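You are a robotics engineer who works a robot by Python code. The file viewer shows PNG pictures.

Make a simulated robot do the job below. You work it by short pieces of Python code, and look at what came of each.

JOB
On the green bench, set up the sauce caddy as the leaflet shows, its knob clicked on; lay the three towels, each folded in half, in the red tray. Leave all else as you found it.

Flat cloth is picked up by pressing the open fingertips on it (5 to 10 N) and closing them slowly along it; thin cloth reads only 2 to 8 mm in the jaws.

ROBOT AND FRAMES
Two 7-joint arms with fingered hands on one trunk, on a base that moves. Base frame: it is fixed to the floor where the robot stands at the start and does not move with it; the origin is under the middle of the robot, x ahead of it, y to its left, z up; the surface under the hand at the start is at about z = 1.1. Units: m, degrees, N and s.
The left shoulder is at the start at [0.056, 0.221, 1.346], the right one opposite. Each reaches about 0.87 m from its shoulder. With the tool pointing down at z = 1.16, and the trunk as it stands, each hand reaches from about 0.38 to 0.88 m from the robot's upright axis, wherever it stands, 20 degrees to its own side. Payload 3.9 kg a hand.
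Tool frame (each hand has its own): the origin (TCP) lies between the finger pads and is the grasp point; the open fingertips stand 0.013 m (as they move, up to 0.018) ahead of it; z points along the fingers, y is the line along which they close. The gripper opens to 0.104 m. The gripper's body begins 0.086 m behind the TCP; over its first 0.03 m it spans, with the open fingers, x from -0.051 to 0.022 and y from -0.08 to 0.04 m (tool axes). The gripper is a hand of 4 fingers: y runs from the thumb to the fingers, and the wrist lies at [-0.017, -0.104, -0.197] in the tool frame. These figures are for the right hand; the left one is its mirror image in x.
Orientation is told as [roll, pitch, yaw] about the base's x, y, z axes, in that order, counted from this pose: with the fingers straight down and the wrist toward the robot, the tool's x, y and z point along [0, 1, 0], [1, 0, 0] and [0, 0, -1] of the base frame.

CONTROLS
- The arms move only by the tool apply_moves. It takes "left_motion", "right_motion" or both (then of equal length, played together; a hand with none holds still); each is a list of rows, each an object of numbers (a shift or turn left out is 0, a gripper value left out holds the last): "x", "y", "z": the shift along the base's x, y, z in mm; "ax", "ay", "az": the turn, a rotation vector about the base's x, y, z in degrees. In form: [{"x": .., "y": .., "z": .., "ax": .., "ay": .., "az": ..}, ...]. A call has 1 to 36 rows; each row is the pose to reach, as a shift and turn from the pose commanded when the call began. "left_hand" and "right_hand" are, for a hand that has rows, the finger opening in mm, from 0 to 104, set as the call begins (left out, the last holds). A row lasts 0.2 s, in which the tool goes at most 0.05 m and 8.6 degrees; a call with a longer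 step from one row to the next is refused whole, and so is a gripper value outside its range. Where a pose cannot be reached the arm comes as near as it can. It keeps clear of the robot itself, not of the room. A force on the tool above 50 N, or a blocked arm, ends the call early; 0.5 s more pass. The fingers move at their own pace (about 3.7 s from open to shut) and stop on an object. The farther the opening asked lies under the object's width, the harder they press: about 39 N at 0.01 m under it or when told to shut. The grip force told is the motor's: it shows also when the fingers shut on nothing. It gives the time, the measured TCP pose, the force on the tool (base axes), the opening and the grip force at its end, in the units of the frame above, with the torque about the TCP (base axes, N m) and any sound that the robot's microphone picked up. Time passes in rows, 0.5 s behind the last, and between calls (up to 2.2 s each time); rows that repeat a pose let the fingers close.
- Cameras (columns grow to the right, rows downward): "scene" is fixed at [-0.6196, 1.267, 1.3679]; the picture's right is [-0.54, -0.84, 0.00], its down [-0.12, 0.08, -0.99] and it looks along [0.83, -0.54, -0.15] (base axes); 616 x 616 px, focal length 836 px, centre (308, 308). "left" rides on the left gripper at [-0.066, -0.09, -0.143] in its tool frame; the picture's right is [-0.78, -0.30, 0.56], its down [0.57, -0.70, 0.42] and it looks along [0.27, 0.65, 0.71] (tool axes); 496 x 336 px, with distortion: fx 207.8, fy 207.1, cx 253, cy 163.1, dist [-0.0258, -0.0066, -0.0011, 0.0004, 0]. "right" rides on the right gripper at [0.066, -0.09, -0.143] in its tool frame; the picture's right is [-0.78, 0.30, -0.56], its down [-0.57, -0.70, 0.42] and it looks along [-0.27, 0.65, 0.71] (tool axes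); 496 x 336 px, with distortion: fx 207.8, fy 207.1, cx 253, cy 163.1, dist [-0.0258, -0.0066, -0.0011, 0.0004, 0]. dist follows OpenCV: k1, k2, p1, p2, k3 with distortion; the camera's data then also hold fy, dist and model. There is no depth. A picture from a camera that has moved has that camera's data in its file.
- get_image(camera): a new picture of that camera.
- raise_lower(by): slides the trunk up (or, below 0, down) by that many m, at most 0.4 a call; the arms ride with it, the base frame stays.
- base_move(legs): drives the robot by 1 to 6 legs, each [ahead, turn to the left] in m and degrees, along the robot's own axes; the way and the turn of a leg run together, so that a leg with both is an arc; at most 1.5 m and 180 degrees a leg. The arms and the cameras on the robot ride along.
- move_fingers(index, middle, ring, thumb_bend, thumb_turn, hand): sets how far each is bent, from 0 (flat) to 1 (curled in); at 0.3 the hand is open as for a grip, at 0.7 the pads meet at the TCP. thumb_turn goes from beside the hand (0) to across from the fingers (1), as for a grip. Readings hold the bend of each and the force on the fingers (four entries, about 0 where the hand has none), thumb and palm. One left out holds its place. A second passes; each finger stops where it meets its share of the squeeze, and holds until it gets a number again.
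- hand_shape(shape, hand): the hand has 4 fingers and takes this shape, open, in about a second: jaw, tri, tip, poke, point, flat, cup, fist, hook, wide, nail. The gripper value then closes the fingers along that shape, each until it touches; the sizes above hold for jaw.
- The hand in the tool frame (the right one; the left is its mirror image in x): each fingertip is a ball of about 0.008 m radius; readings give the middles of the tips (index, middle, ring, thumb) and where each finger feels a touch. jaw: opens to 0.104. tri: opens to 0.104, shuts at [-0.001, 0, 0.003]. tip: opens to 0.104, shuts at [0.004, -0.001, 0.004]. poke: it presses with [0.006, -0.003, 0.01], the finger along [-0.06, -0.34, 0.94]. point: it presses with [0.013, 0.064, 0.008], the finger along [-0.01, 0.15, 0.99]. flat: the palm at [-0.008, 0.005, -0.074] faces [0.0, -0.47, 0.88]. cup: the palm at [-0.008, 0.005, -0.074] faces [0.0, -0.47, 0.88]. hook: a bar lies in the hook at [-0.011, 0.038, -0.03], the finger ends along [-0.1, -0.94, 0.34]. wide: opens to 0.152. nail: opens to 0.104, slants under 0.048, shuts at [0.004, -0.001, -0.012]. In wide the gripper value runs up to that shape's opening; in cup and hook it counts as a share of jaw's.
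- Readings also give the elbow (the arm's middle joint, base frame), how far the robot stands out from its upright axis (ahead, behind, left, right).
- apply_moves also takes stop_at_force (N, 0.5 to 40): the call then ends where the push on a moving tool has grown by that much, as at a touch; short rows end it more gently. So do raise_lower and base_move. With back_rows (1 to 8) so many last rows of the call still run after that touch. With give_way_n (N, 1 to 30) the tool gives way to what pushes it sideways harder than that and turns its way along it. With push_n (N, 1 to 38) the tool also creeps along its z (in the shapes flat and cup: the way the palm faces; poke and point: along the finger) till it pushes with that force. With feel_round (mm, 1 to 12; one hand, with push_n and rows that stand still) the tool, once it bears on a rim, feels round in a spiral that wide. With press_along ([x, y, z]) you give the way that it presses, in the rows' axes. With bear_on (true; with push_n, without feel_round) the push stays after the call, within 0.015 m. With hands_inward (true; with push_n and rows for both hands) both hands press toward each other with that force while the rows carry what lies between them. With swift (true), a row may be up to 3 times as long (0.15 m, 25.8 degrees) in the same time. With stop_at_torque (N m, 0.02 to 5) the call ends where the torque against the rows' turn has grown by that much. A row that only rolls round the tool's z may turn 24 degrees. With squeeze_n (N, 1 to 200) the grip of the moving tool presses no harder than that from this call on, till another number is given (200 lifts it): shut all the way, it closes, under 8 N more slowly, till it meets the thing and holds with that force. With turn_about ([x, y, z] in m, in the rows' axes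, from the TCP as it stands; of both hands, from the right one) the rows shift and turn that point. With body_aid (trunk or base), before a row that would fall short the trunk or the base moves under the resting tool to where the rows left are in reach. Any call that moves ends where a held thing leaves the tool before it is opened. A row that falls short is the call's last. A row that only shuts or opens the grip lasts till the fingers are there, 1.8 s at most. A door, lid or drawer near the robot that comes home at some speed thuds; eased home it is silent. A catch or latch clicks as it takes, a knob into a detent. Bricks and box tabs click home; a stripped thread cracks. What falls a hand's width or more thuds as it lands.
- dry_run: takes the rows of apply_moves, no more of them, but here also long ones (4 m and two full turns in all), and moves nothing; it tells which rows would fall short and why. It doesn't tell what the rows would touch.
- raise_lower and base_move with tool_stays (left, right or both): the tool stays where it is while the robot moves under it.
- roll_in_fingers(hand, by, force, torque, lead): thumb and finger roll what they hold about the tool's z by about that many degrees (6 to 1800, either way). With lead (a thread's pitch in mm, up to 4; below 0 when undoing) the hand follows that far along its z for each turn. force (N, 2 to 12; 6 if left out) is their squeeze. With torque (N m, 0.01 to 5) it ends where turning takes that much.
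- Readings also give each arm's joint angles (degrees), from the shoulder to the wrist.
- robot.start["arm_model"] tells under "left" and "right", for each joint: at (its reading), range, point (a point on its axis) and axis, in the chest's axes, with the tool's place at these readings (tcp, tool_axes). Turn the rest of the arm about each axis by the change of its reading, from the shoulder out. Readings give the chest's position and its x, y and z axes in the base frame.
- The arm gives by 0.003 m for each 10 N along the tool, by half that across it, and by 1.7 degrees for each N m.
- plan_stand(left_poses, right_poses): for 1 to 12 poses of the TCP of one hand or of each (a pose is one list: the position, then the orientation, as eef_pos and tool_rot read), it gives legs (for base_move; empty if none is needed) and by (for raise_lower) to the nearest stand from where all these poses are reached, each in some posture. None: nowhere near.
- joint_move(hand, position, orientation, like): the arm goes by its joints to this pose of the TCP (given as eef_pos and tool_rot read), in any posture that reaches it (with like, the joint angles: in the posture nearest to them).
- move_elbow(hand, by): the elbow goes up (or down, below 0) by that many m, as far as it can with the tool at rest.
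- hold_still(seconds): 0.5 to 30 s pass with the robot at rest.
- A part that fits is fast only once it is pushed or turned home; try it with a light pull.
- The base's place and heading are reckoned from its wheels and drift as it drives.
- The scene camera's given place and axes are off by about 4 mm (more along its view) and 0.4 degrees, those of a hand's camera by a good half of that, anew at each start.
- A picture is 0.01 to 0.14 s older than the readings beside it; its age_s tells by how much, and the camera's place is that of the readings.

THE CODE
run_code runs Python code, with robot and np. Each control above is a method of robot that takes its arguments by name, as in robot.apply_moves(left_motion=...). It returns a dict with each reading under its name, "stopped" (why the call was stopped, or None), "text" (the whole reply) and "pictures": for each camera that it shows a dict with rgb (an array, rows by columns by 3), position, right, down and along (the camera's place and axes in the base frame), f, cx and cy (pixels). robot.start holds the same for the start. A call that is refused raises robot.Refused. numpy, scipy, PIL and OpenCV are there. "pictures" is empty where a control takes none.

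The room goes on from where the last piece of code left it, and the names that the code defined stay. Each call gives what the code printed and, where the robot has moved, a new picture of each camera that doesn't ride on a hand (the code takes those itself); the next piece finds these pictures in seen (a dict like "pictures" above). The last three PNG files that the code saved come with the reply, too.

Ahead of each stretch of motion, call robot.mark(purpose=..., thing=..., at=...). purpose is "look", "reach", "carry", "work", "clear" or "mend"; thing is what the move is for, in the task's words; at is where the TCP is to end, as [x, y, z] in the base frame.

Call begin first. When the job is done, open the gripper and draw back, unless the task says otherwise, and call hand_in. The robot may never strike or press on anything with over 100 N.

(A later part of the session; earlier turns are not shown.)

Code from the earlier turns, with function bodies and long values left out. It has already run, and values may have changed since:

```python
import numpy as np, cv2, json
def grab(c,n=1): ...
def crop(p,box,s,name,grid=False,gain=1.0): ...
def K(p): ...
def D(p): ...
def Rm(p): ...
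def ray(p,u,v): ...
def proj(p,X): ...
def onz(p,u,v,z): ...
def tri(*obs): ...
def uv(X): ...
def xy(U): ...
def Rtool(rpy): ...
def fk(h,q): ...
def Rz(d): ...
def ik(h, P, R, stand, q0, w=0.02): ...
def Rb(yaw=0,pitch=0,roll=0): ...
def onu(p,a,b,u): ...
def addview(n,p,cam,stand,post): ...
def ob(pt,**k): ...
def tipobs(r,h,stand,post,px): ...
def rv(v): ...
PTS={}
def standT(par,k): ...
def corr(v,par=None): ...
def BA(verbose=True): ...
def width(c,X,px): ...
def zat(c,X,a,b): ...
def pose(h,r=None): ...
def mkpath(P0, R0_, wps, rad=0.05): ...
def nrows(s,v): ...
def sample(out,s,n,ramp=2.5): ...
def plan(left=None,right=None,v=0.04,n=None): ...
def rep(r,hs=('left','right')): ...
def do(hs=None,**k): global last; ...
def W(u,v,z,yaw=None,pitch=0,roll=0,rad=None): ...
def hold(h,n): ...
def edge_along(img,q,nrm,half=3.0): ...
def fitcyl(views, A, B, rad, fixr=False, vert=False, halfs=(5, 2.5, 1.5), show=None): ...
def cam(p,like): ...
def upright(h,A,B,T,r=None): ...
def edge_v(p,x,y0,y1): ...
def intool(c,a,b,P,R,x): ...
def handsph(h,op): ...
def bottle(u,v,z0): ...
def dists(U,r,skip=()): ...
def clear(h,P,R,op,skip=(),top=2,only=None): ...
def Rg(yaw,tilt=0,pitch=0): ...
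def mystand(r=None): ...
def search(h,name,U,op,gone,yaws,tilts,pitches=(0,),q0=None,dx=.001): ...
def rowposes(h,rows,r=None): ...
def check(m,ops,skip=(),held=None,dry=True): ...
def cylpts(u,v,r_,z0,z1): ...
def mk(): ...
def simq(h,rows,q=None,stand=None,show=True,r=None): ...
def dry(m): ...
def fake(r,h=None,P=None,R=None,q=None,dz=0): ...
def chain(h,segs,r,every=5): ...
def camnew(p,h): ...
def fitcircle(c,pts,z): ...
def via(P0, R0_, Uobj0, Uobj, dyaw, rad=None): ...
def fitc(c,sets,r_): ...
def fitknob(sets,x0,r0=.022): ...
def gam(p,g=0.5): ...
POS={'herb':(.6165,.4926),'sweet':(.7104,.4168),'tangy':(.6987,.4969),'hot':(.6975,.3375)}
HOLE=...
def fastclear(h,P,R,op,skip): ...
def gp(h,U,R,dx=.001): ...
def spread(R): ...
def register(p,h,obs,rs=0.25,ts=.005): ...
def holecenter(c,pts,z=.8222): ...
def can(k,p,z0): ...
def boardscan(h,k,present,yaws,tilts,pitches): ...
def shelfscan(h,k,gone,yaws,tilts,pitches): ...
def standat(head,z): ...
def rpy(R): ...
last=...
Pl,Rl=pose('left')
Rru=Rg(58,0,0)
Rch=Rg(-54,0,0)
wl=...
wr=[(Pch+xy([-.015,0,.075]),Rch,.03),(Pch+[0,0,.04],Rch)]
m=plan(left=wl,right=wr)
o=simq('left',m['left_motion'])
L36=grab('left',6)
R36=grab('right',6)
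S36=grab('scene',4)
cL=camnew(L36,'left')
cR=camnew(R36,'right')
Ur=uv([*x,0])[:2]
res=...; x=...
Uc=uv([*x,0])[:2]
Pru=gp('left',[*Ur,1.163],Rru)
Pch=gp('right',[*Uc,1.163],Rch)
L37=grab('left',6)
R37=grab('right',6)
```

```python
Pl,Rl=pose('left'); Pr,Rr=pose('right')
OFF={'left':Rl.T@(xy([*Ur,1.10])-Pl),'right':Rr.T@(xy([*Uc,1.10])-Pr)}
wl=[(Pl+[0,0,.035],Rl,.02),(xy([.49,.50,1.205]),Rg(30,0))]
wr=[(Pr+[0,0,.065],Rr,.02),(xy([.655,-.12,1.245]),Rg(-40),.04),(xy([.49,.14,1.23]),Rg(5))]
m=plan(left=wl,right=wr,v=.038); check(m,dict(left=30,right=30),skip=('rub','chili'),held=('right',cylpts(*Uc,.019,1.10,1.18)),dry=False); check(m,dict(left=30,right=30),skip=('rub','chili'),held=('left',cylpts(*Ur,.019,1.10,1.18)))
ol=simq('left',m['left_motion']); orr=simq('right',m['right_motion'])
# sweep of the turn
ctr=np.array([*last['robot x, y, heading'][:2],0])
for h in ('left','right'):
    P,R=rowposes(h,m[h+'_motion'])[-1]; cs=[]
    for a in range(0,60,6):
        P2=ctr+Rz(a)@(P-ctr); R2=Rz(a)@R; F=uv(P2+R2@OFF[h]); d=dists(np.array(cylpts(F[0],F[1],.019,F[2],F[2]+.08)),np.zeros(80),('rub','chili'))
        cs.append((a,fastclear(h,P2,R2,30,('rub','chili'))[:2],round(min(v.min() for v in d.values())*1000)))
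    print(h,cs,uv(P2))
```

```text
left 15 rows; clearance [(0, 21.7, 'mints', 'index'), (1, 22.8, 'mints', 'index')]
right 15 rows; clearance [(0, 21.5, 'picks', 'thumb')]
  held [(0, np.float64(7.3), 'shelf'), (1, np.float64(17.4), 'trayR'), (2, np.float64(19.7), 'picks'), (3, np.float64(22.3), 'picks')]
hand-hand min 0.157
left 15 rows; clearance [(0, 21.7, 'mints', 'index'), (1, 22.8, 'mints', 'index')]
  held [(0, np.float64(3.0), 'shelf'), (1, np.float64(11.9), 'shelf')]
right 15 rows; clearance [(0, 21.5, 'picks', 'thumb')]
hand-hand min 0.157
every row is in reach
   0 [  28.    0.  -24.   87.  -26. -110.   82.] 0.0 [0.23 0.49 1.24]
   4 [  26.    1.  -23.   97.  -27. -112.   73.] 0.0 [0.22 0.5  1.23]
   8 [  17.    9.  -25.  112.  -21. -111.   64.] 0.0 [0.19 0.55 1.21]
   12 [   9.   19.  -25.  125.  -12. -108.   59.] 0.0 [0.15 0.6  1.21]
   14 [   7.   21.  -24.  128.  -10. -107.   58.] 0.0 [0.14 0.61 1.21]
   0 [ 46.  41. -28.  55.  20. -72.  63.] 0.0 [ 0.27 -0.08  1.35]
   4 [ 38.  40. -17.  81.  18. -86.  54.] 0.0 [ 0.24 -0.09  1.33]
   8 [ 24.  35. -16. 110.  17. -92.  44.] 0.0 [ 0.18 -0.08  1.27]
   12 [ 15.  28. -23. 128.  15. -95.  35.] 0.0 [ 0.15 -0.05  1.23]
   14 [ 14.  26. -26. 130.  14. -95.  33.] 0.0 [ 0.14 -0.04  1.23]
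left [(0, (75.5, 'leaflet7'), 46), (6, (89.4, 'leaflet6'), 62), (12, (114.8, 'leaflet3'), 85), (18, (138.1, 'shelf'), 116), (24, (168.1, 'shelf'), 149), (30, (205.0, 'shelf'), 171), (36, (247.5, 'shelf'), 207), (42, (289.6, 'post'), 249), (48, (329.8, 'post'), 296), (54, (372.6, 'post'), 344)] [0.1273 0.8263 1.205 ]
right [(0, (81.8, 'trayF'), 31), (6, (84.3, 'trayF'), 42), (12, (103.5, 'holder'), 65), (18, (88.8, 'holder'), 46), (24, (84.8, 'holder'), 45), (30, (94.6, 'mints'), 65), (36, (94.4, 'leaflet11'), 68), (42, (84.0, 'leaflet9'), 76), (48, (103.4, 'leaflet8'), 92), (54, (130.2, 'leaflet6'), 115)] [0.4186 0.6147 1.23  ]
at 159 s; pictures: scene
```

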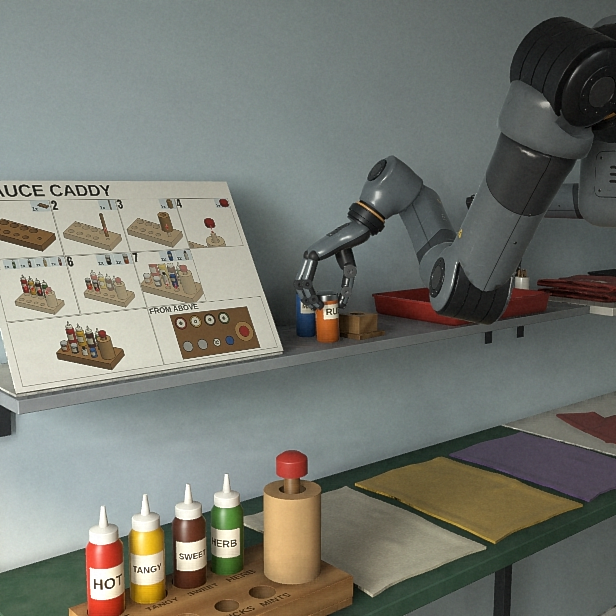

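```python
robot.mark(purpose='carry',thing='CHILI and RUB shakers',at=xy([*HOLE['chili'],.858]).round(3).tolist())
r=do(**m)
assert not r['stopped'] and r['left_finger_gap']>.025 and r['right_finger_gap']>.025
last=robot.base_move(legs=[[0,53]]); rep(last); print(last['robot x, y, heading'])
L38=grab('left',6); R38=grab('right',6); S38=grab('scene',4)
crop(L38,(0,0,496,336),3,'a.png',grid=20); crop(R38,(0,0,496,336),3,'b.png',grid=20)
```

```text
t 162.6 stopped: None
left joints allow a turn about the tool's z of: [270.0, -30.0]
right joints allow a turn about the tool's z of: [40.0, -240.0]
left uv [0.4904 0.5001 1.2045] rot [-0.3, -0.4, 37.7] F [-0.1, -0.6, -0.9] T [0.07, -0.01, 0.04] gap 0.0294 grip 13.4 ff [6.5, 5.0, 0.0, 0.0, 11.0, 0.0]
   q [5.8, 16.1, -22.4, 127.1, -15.3, -105.4, 53.5] elbow [0.14 0.59 1.2 ] tips [[-0.0089, 0.0227, 0.004], [0.0111, 0.0236, 0.0043], [0.0307, 0.0174, 0.0002], [-0.0002, -0.0235, 0.0031]]
right uv [0.4899 0.1399 1.2304] rot [0.1, 0.0, 12.2] F [0.1, 0.2, -1.1] T [-0.02, 0.0, -0.02] gap 0.0302 grip 13.2 ff [6.9, 4.7, 0.0, 0.0, 11.2, 0.0]
   q [21.0, 45.7, -33.8, 132.6, 25.4, -88.0, 49.3] elbow [ 0.16 -0.11  1.29] tips [[0.0086, 0.0236, 0.0041], [-0.0105, 0.0238, 0.0034], [-0.0315, 0.016, -0.0003], [0.0, -0.023, 0.0016]]
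chest [-0.0486, 0.3027, 1.4783]
t 165.6 stopped: None

left uv [0.1263 0.8246 1.2051] rot [-0.2, -0.4, 92.0] F [0.2, -0.4, -1.0] T [0.05, 0.03, 0.02] gap 0.0294 grip 12.8 ff [6.3, 5.0, 0.0, 0.0, 11.1, 0.0]
   q [5.8, 16.0, -22.4, 127.1, -15.4, -105.5, 53.5] elbow [-0.15  0.59  1.2 ] tips [[-0.0089, 0.0227, 0.004], [0.0111, 0.0236, 0.0043], [0.0307, 0.0174, 0.0002], [-0.0002, -0.0235, 0.0031]]
right uv [0.4187 0.6142 1.2304] rot [0.2, 0.0, 66.4] F [-0.1, 0.1, -0.8] T [-0.02, -0.01, -0.01] gap 0.0302 grip 12.6 ff [6.9, 4.7, 0.1, 0.0, 11.2, 0.1]
   q [21.0, 45.6, -33.7, 132.5, 25.5, -87.9, 49.3] elbow [0.43 0.2  1.29] tips [[0.0086, 0.0236, 0.0041], [-0.0105, 0.0238, 0.0034], [-0.0315, 0.016, -0.0003], [0.0, -0.023, 0.0016]]
chest [-0.048, 0.3028, 1.4785]
[-0.0519, 0.2995, 58.2]
at 166 s; pictures: scene, a.png, b.png
```

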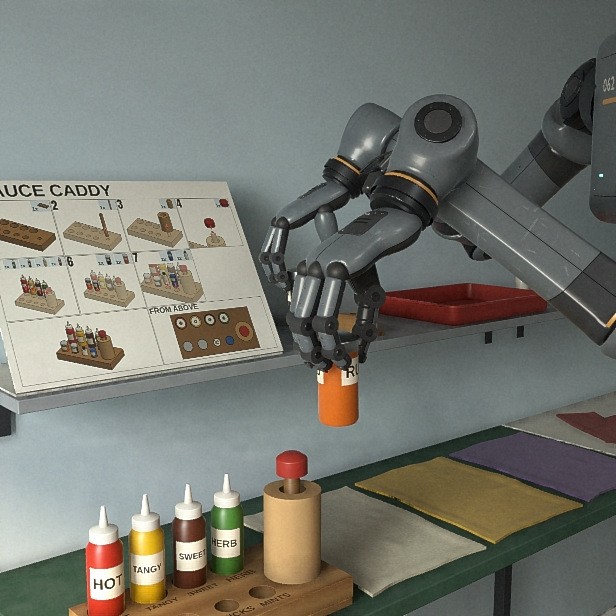

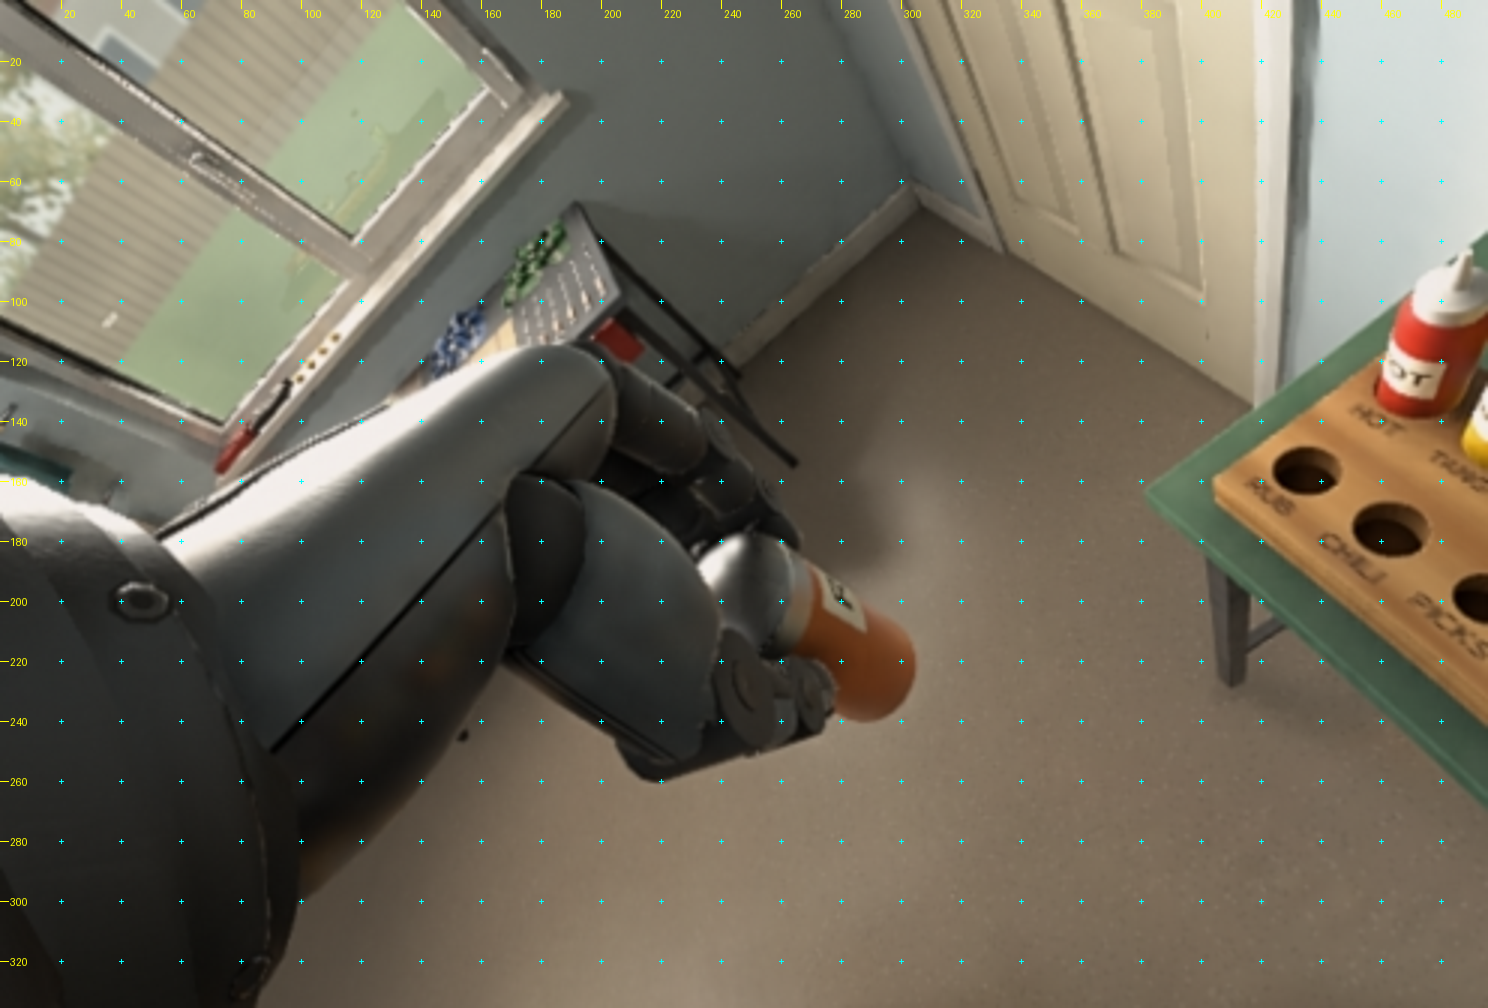

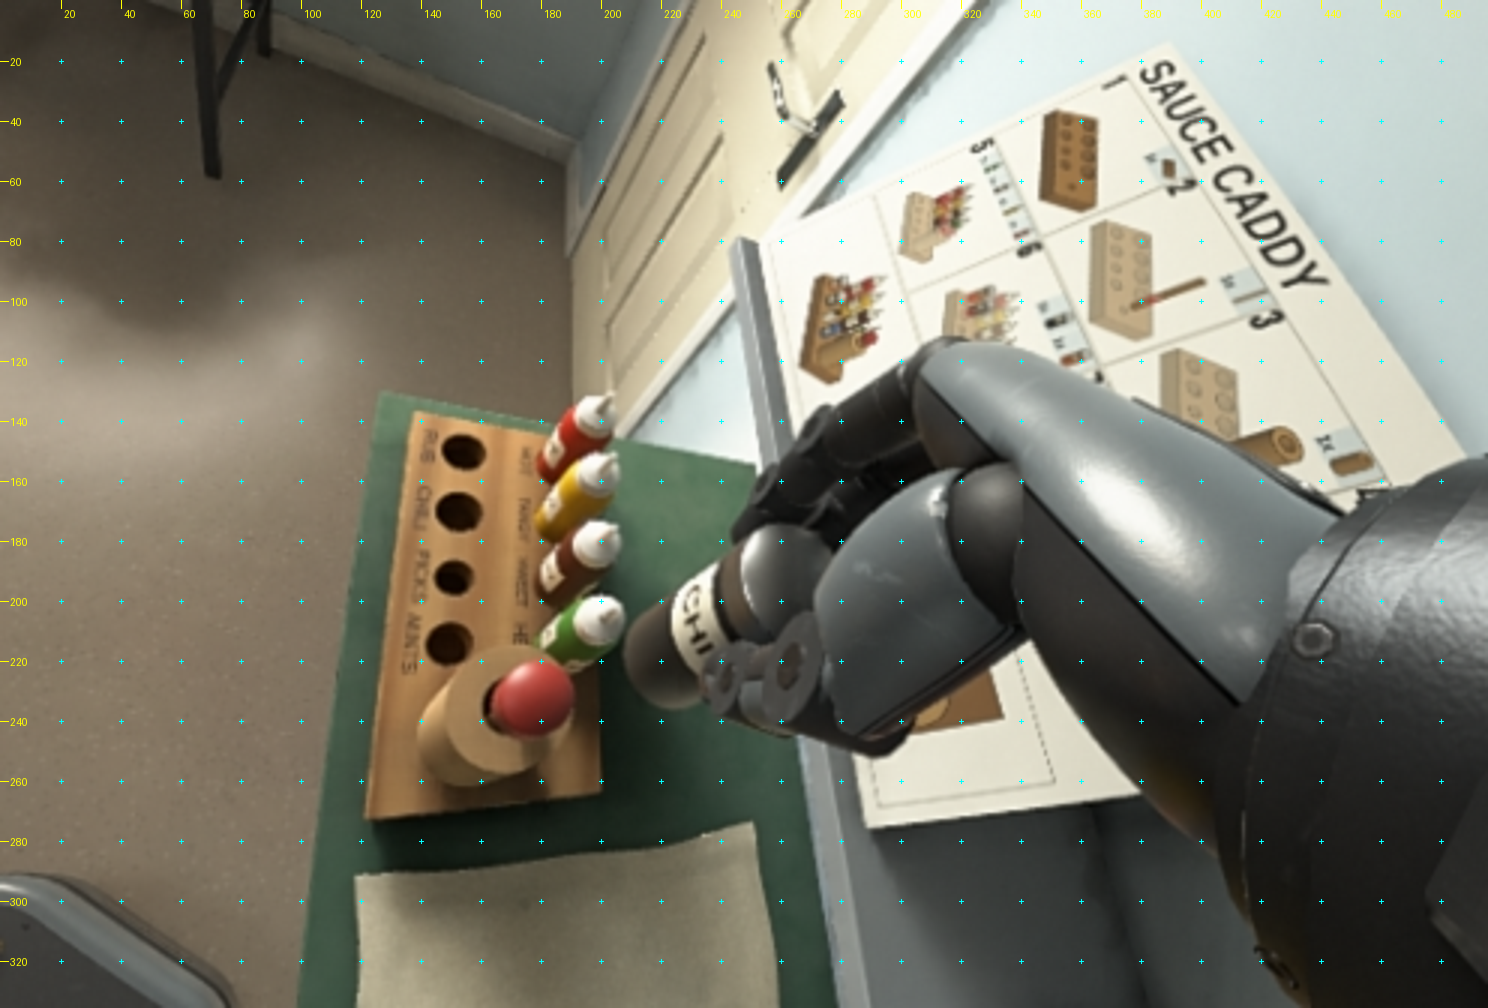

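```python
c,offR=register(R38,'right',{'hRUB':(154.2,150.3),'hCHILI':(152.5,170),'hPICKS':(150.7,192),'hMINTS':(149.3,214),'bFR':(199.7,264),'leafBR':(288,275.5),'wNL':(117.7,291.3),'wFL':(250.5,273.3)},rs=.6,ts=.01)
print('at chili hole, true-told',uv(PTS['hCHILI']-onz(camnew(R38,'right'),152.5,170,.8222))*1000,uv(PTS['hCHILI']-onz(camnew(L38,'left'),463,176,.8222))*1000,uv(PTS['hRUB']-onz(camnew(L38,'left'),435.2,156.5,.8222))*1000)
wr=[(xy([.385,.72,1.17]),Rg(66),.08),(xy([.380,.827,1.105]),Rg(70))]
wl=[(xy([.24,.95,1.16]),Rg(45))]
m=plan(left=wl,right=wr,v=.038); check(m,dict(left=30,right=30),skip=('rub','chili'))
ol=simq('left',m['left_motion']); orr=simq('right',m['right_motion'])
```

```text
true minus told (uv, mm) [-1.8  5.6 -0.6] rot [0.17 0.44 0.29] res [-0.3 -0.1 -0.   0.2  0.3  0.2 -0.2  0.3 -0.1 -0.6  0.2  0.1 -0.1 -0.2 -0.1  0.2]
at chili hole, true-told [-2.603   4.9632  0.    ] [-1.8503 -1.2627  0.    ] [-2.8096 -0.7071 -0.0481]
left 9 rows; clearance []
right 9 rows; clearance []
hand-hand min 0.065
every row is in reach
   0 [   6.   16.  -22.  126.  -14. -105.   53.] 0.0 [-0.15  0.59  1.2 ]
   4 [ 15.  20. -17. 111.   3. -88.  36.] 0.0 [-0.13  0.64  1.22]
   8 [ 26.  22. -16.  94.  18. -76.  19.] 0.0 [-0.1   0.68  1.25]
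   0 [ 22.  45. -35. 131.  25. -87.  49.] 0.0 [0.43 0.2  1.29]
   4 [ 38.  35. -53. 107.  24. -73.  51.] 0.0 [0.43 0.3  1.3 ]
   8 [ 55.  27. -69.  81.  31. -56.  55.] 0.0 [0.42 0.38 1.34]
at 166 s; pictures: scene
```

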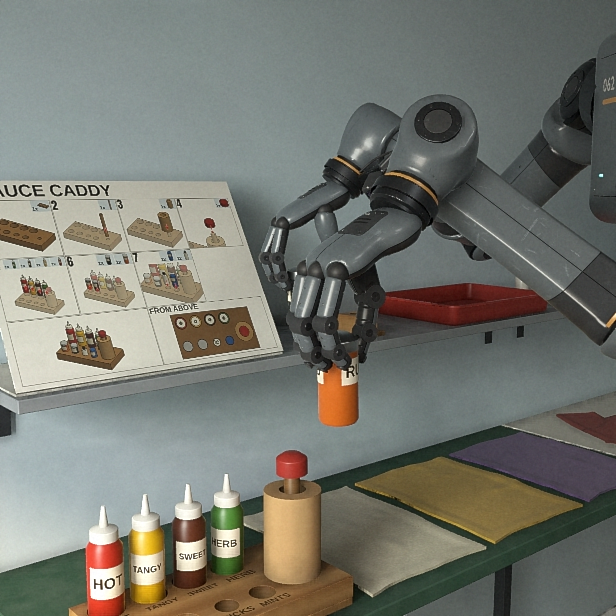

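```python
wr=[(xy([.385,.72,1.17]),Rg(66),.08),(xy([.385,.822,1.105]),Rg(70))]
wl=[(xy([.19,.84,1.17]),Rg(42))]
m=plan(left=wl,right=wr,v=.038); check(m,dict(left=30,right=30),skip=('rub','chili'))
r=do(**m)
Pr,Rr=pose('right'); print([fastclear('right',Pr+[0,0,-dz],Rr,30,('rub','chili')) for dz in (0,.1,.15,.2)])
R39=grab('right',6); crop(R39,(100,100,340,336),4,'b.png',grid=10)
```

```text
left 9 rows; clearance []
right 9 rows; clearance []
hand-hand min 0.077
every row is in reach
t 167.9 stopped: None
left joints allow a turn about the tool's z of: [220.0, -70.0]
right joints allow a turn about the tool's z of: [70.0, -80.0]
left uv [0.1903 0.8404 1.1702] rot [0.2, 0.1, 49.3] F [-0.3, -0.1, -1.2] T [0.01, -0.06, -0.01] gap 0.0296 grip 13.4 ff [6.0, 6.1, 0.0, 0.1, 11.7, 0.0]
   q [8.8, 23.7, -19.4, 120.7, 13.5, -83.9, 22.5] elbow [-0.17  0.63  1.22] tips [[-0.0089, 0.0227, 0.004], [0.0111, 0.0236, 0.0043], [0.0307, 0.0174, 0.0002], [-0.0002, -0.0235, 0.0031]]
right uv [0.3843 0.8224 1.1052] rot [-0.3, 0.0, 77.3] F [-0.1, 0.4, -0.7] T [-0.06, -0.01, -0.01] gap 0.0302 grip 13.3 ff [6.9, 4.7, 0.0, 0.0, 11.2, 0.0]
   q [43.6, 18.6, -52.7, 79.5, 21.6, -62.3, 41.7] elbow [0.38 0.37 1.29] tips [[0.0086, 0.0236, 0.0041], [-0.0105, 0.0238, 0.0034], [-0.0315, 0.016, -0.0003], [0.0, -0.023, 0.0016]]
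chest [-0.0485, 0.3031, 1.4785]
[(96.3, 'shelf', 'ring'), (64.3, 'tangy', 'ring'), (42.0, 'tangy', 'ring'), (27.0, 'tangy', 'ring')]
at 168 s; pictures: scene, b.png
```

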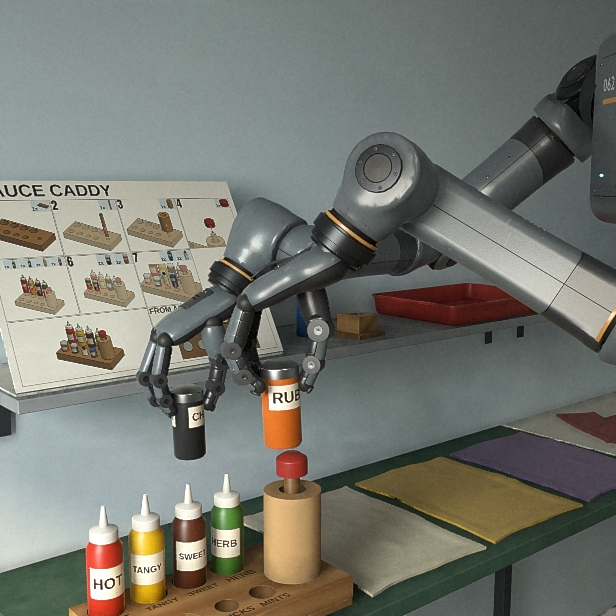

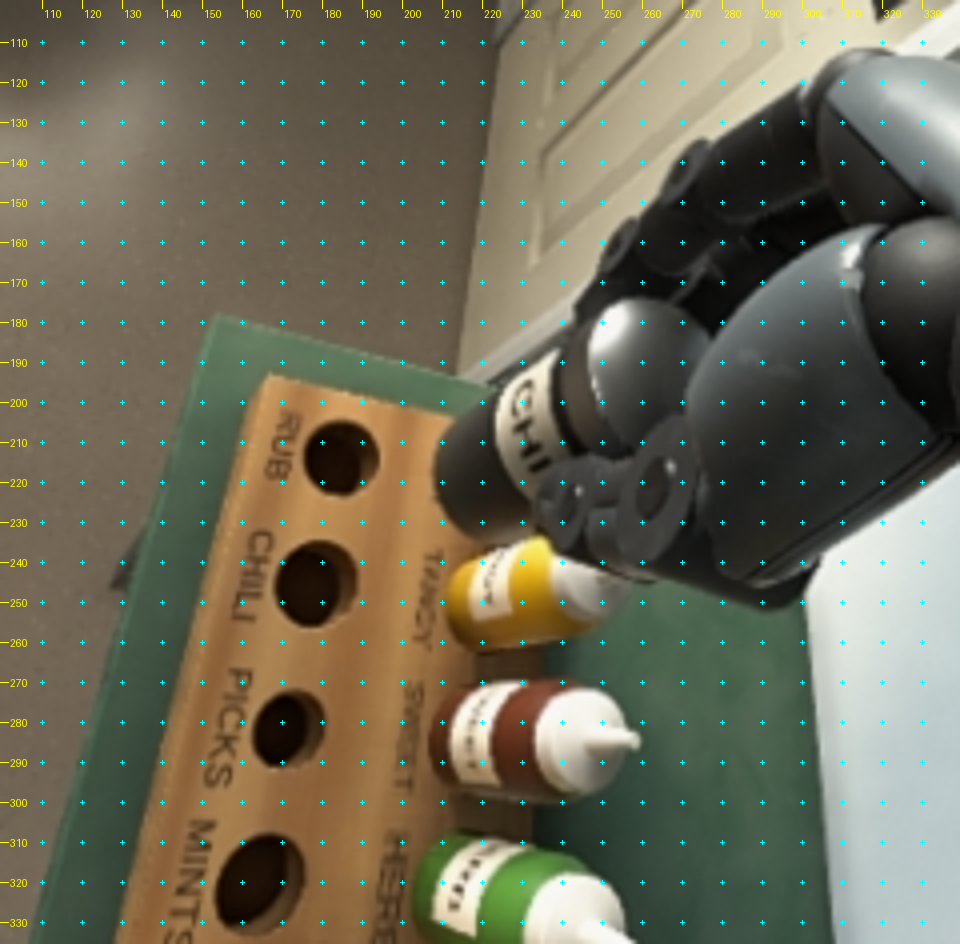

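```python
P,R=pose('right')
robot.mark(purpose='carry',thing='CHILI shaker',at=[float(P[0]),float(P[1]),0.86])
last=robot.raise_lower(by=-0.195)
rep(last)
R40=grab('right'); L40=grab('left'); S40=grab('scene')
from PIL import Image
Image.fromarray(R40['rgb']).resize((1488,1008),Image.BICUBIC).save('r40.png')
Image.fromarray(L40['rgb']).resize((1488,1008),Image.BICUBIC).save('l40.png')
```

```text
t 170.8 stopped: None

left uv [0.1897 0.8401 0.9753] rot [0.1, 0.0, 49.4] F [-0.1, -0.2, -1.1] T [0.02, -0.03, -0.01] gap 0.0296 grip 12.9 ff [6.0, 6.1, 0.0, 0.1, 11.7, 0.0]
   q [8.7, 24.1, -19.6, 120.7, 13.7, -83.6, 23.0] elbow [-0.17  0.63  1.02] tips [[-0.0089, 0.0227, 0.004], [0.0111, 0.0236, 0.0043], [0.0307, 0.0174, 0.0002], [-0.0002, -0.0235, 0.0031]]
right uv [0.3843 0.822  0.9116] rot [-0.3, 0.0, 77.3] F [0.0, 0.1, -0.8] T [-0.02, -0.01, 0.0] gap 0.0307 grip 13.2 ff [6.6, 5.5, 0.1, 0.1, 11.8, 0.0]
   q [44.0, 19.1, -53.4, 79.7, 22.1, -62.1, 42.4] elbow [0.38 0.37 1.1 ] tips [[0.0086, 0.0236, 0.0041], [-0.0109, 0.0237, 0.0034], [-0.0315, 0.016, -0.0003], [0.0, -0.023, 0.0016]]
chest [-0.0489, 0.3027, 1.2839]
at 171 s; pictures: scene, r40.png, l40.png
```

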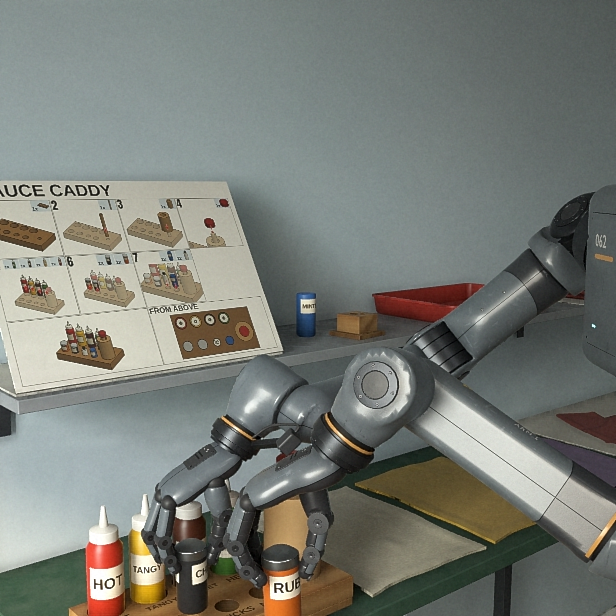

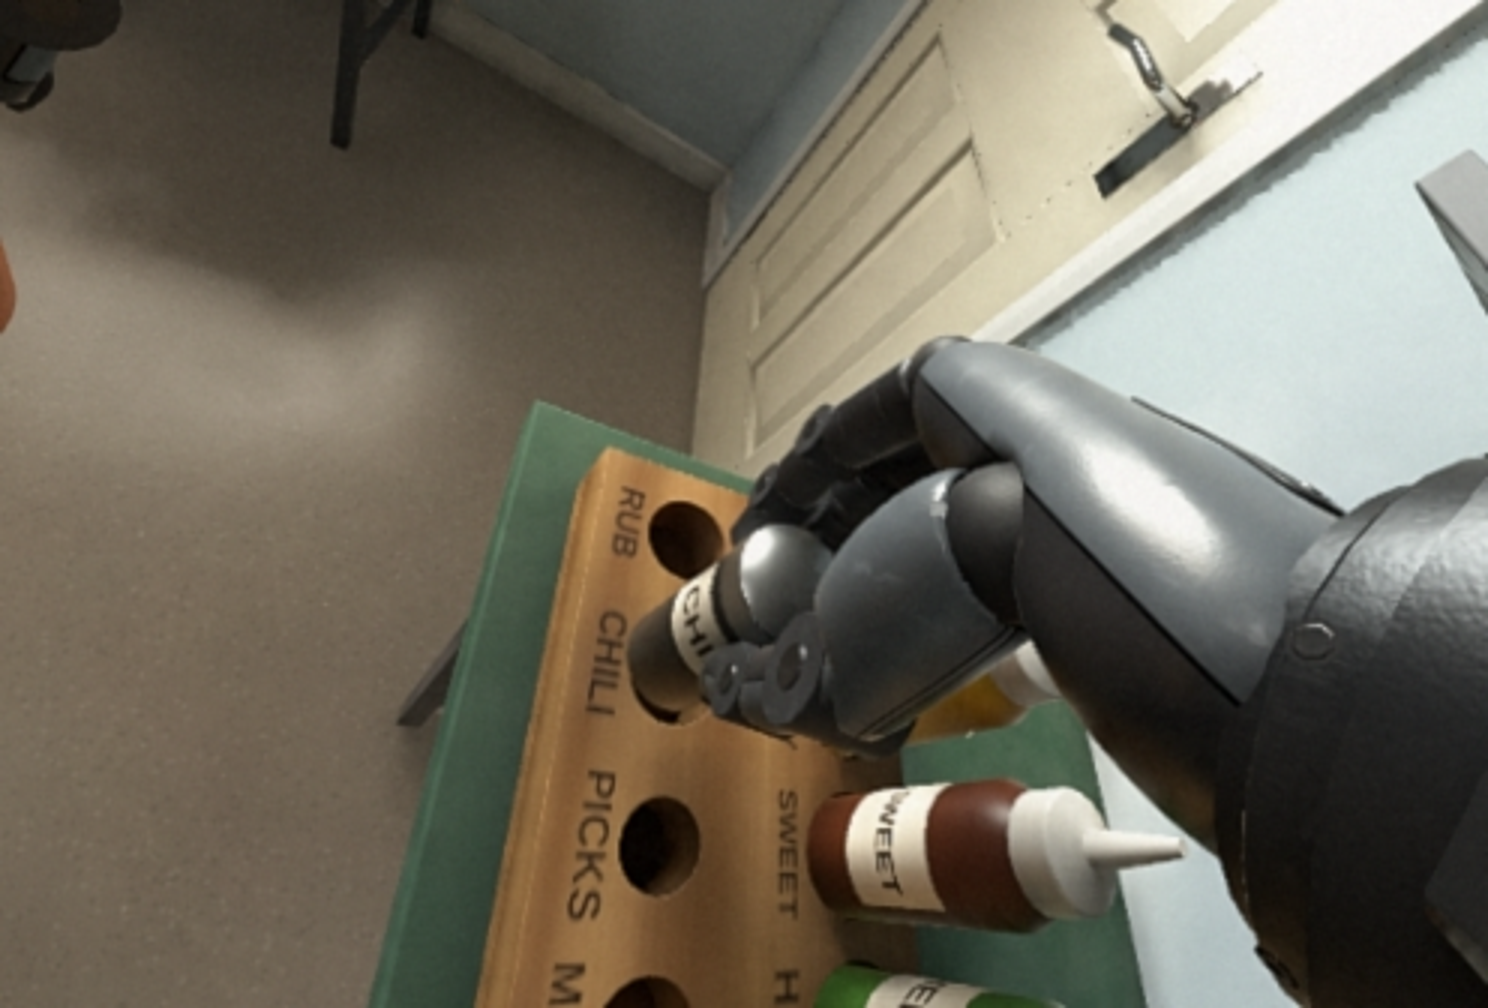

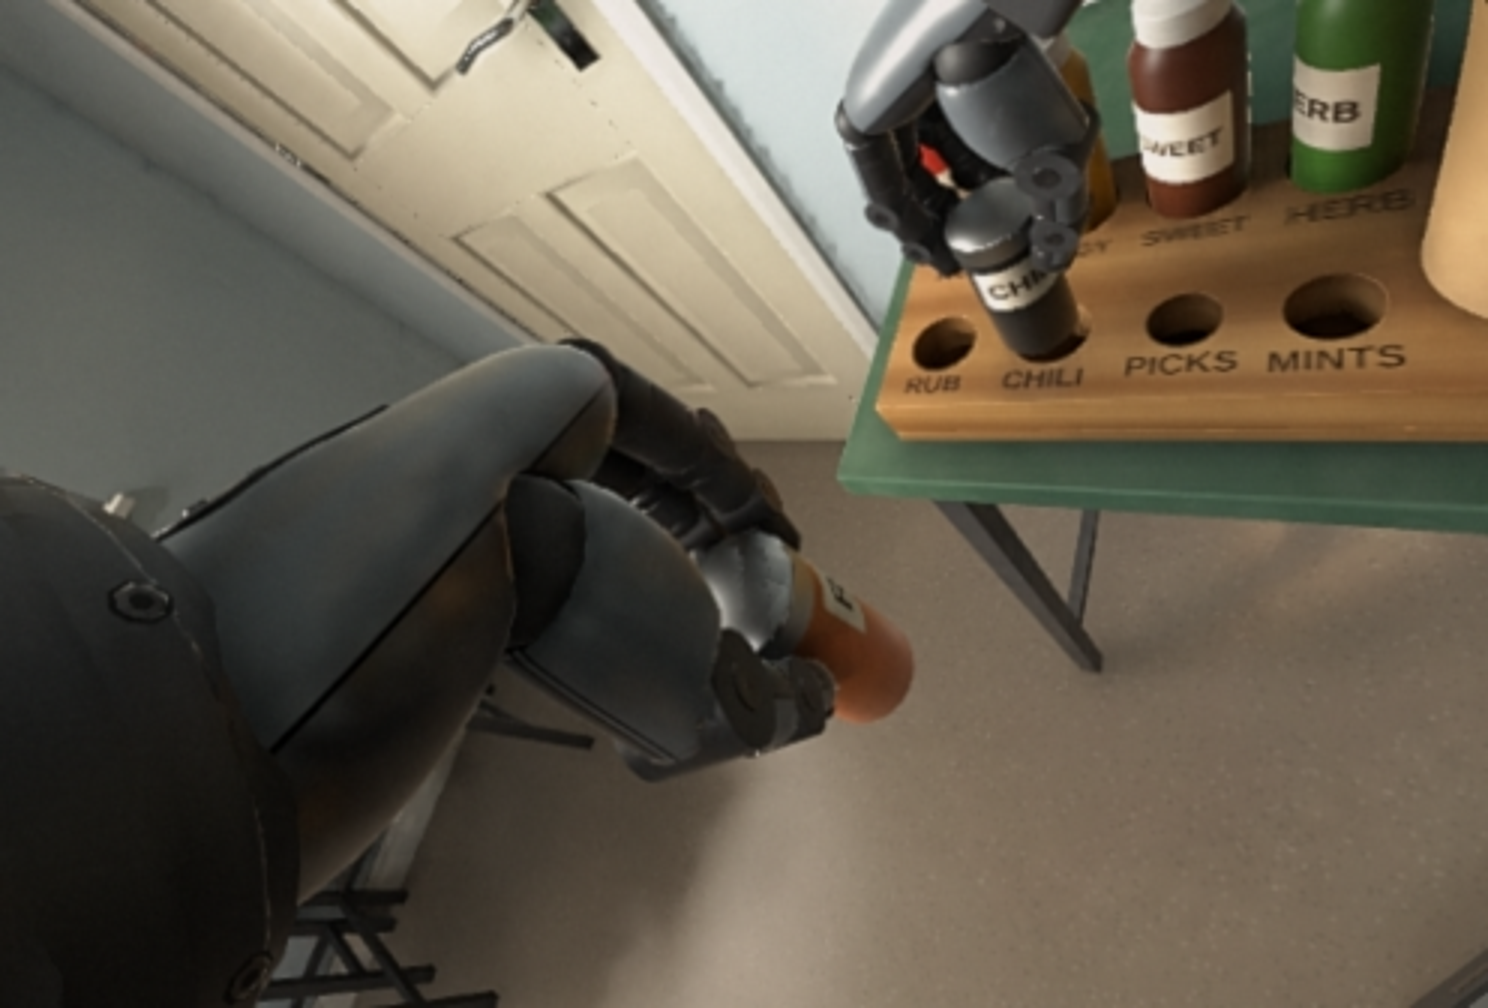

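```python
import io
print({k:np.round(v,4).tolist() for k,v in PTS.items()})
crop(R40,(190,150,290,350),7,'a.png',grid=True,gain=1.5)
crop(L40,(290,50,480,150),7,'b.png',grid=True,gain=1.3)
crop(S40,(150,520,280,616),9,'c.png',grid=True,gain=1.3)
```

```text
{'wFR': [0.638, 0.3669, 0.7844], 'wNR': [0.2972, 0.3351, 0.7822], 'wNL': [0.2707, 0.5883, 0.7816], 'wFL': [0.6129, 0.6201, 0.782], 'yFL': [0.6444, 0.3417, 0.7822], 'yFR': [0.6732, 0.0894, 0.7825], 'yNL': [0.3041, 0.3091, 0.7809], 'yNR': [0.3315, 0.0556, 0.7816], 'pNL': [0.3382, 0.0303, 0.7816], 'pFL': [0.6784, 0.0626, 0.7805], 'hPOST': [0.3357, 0.6805, 0.8222], 'hHERB': [0.3888, 0.7577, 0.8223], 'hSWEET': [0.3818, 0.8195, 0.8221], 'hTANGY': [0.3746, 0.8814, 0.8222], 'hHOT': [0.3671, 0.9432, 0.8224], 'hMINTS': [0.2991, 0.7525, 0.8222], 'bFR': [0.4375, 0.6441, 0.8221], 'bNR': [0.2691, 0.6242, 0.8221], 'rolltop': [0.6588, 0.3142, 1.2188], 'posttop': [0.549, 0.4129, 1.2922], 'herbtip': [0.5479, 0.5679, 1.2678], 'hottip': [0.6482, 0.4245, 1.2675], 'tangytip': [0.6289, 0.5827, 1.2672], 'sweettip': [0.6508, 0.5049, 1.2676], 'mintstop': [0.5903, 0.4911, 1.1738], 'leafBR': [0.4793, 0.6081, 1.1031], 'holderNR': [0.5239, 0.37, 1.1052], 'holderNL': [0.507, 0.4384, 1.1069], 'picktop': [0.6457, -0.1074, 1.1771], 'knobc': [0.5526, 0.3099, 1.1118], 'hPICKS': [0.2928, 0.8093, 0.8221], 'hRUB': [0.277, 0.9328, 0.8222], 'bFL': [0.3984, 0.9825, 0.8221], 'hCHILI': [0.2849, 0.8709, 0.8222], 'holdhole': [0.5484, 0.4131, 1.1375], 'chilitop': [0.7055, -0.112, 1.1767], 'picksrim': [0.6501, -0.1148, 1.1588]}
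at 171 s; pictures: a.png, b.png, c.png
```

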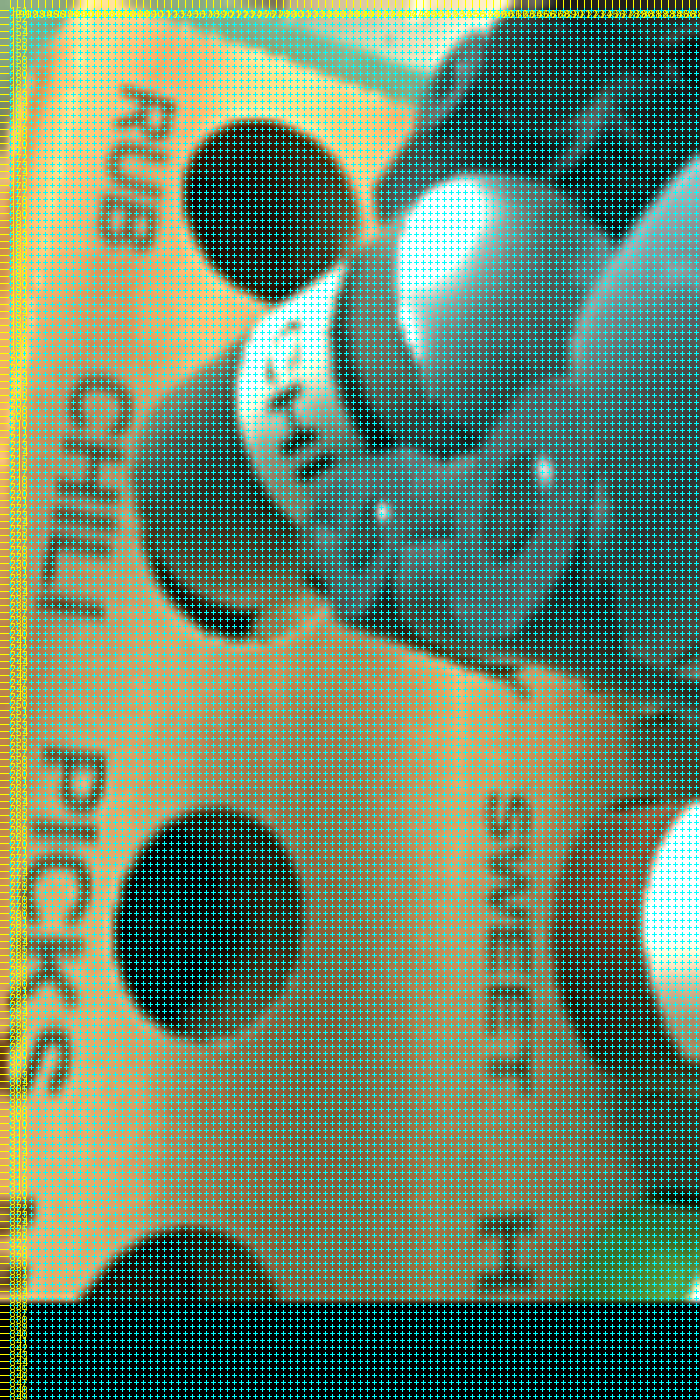

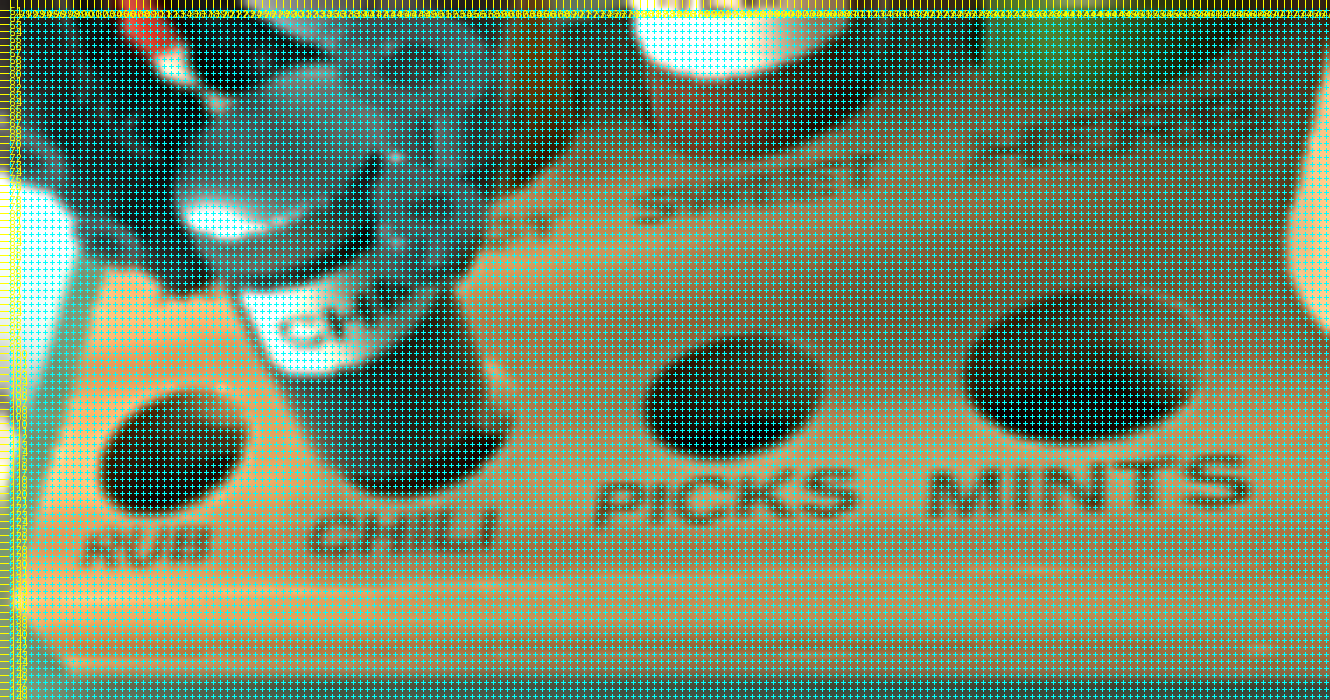

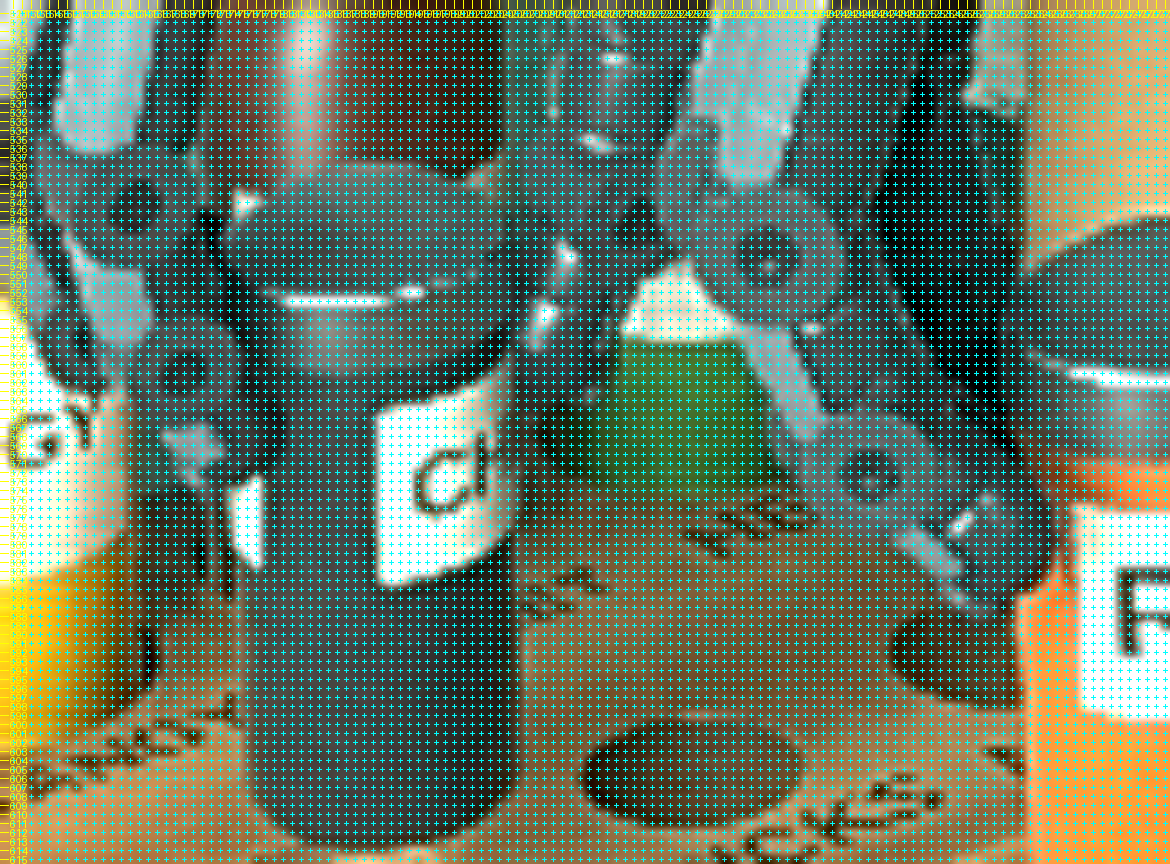

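```python
def px(box,s,pts): return [(box[0]+(x)/s-.5,box[1]+(y)/s-.5) for x,y in pts]
cR=camnew(R40,'right'); cL=camnew(L40,'left')
oR={}
for k,pts in {'hRUB':[(182,190),(250,118),(358,215),(205,140),(320,145),(200,250)],'hPICKS':[(113,925),(212,806),(305,910),(200,1040),(140,845),(280,835),(275,1000),(135,1005)]}.items():
    q,r_=holecenter(cR,px((190,150),7,pts)); oR[k]=q; print(k,q,r_)
oL={}
for k,pts in {'hRUB':[(98,470),(195,390),(248,435),(155,516),(130,415),(220,485)],'hPICKS':[(643,415),(745,337),(824,385),(720,462),(670,365),(795,435)],'hMINTS':[(962,375),(1110,285),(1205,350),(1070,445),(1010,310),(1165,420)]}.items():
    q,r_=holecenter(cL,px((290,50),7,pts)); oL[k]=q; print(k,q,r_)
cR2,offR=register(R40,'right',oR); cL2,offL=register(L40,'left',oL)
cS=cam(S40,'S')
P,R=pose('right'); B=P+R@OFF['right']+offR; A=B+[0,0,.083]
A,B,rad=fitcyl([(cR2,(B[2]+.003,B[2]+.06),(1,-1)),(cL2,(B[2]+.004,B[2]+.055),(1,-1)),(cS,(B[2]+.004,B[2]+.05),(1,-1))],A,B,.019,show='a.png')
print('told foot',uv(P+R@OFF['right']),'hole',uv(PTS['hCHILI']))
```

```text
hRUB (np.float64(228.67183680838602), np.float64(179.31647065248615)) 0.019720606871725246
hPICKS (np.float64(219.8175967329541), np.float64(280.69880421129534)) 0.016426866627212797
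hRUB (np.float64(313.84405197027286), np.float64(114.07116341766712)) 0.01998286762735761
hPICKS (np.float64(393.909466561214), np.float64(106.44028800671042)) 0.016097455311850924
hMINTS (np.float64(443.92660191113373), np.float64(101.51254735289783)) 0.01831222636673106
true minus told (uv, mm) [-4.8  4.5 -0.1] rot [0.02 0.05 0.09] res [-0.2 -0.1  0.1 -0. ]
true minus told (uv, mm) [-3.  -0.3  0.5] rot [-0.05 -0.    0.11] res [-0.2  0.4  0.  -0.4  0.1  0.1]
n [41, 46, 48] medres px 0.26 top [0.3792 0.8283 0.9291] bottom [0.3814 0.8249 0.8461] dia 0.0374 tilt uv deg [-1.52  2.36]
told foot [0.3849 0.8216 0.8462] hole [0.3947 0.827  0.8222]
at 171 s; pictures: a.png
```

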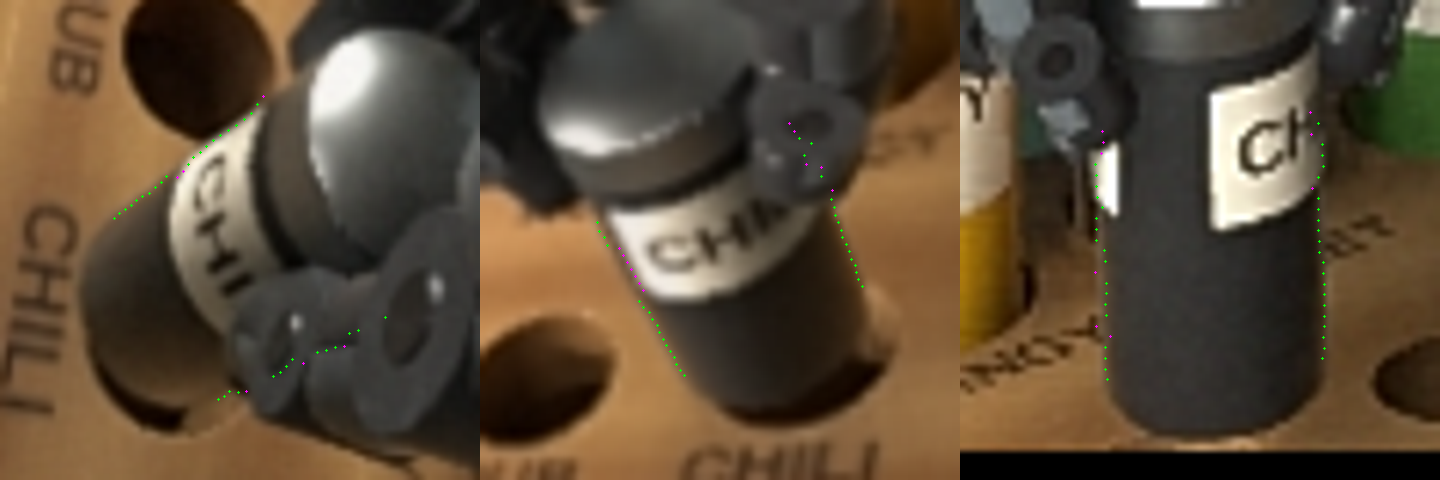

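```python
for sd in [(1,),(-1,)]:
    A_,B_,rad=fitcyl([(cR2,(B[2]+.001,B[2]+.06),sd),(cL2,(B[2]+.002,B[2]+.045),(1,-1)),(cS,(B[2]+.004,B[2]+.05),(1,-1))],A,B,.019,show='a%d.png'%sd[0])
    print(sd,A_,B_)
```

```text
n [18, 46, 48] medres px 0.27 top [0.3838 0.8264 0.9291] bottom [0.3808 0.825  0.8461] dia 0.037 tilt uv deg [2.04 0.95]
(1,) [0.2741 0.8689 0.9291] [0.2714 0.8672 0.8461]
n [24, 45, 48] medres px 0.22 top [0.3799 0.8285 0.9291] bottom [0.3811 0.8249 0.8461] dia 0.0373 tilt uv deg [-0.82  2.45]
(-1,) [0.27   0.8705 0.9291] [0.2716 0.8671 0.8461]
at 171 s; pictures: a1.png, a-1.png
```

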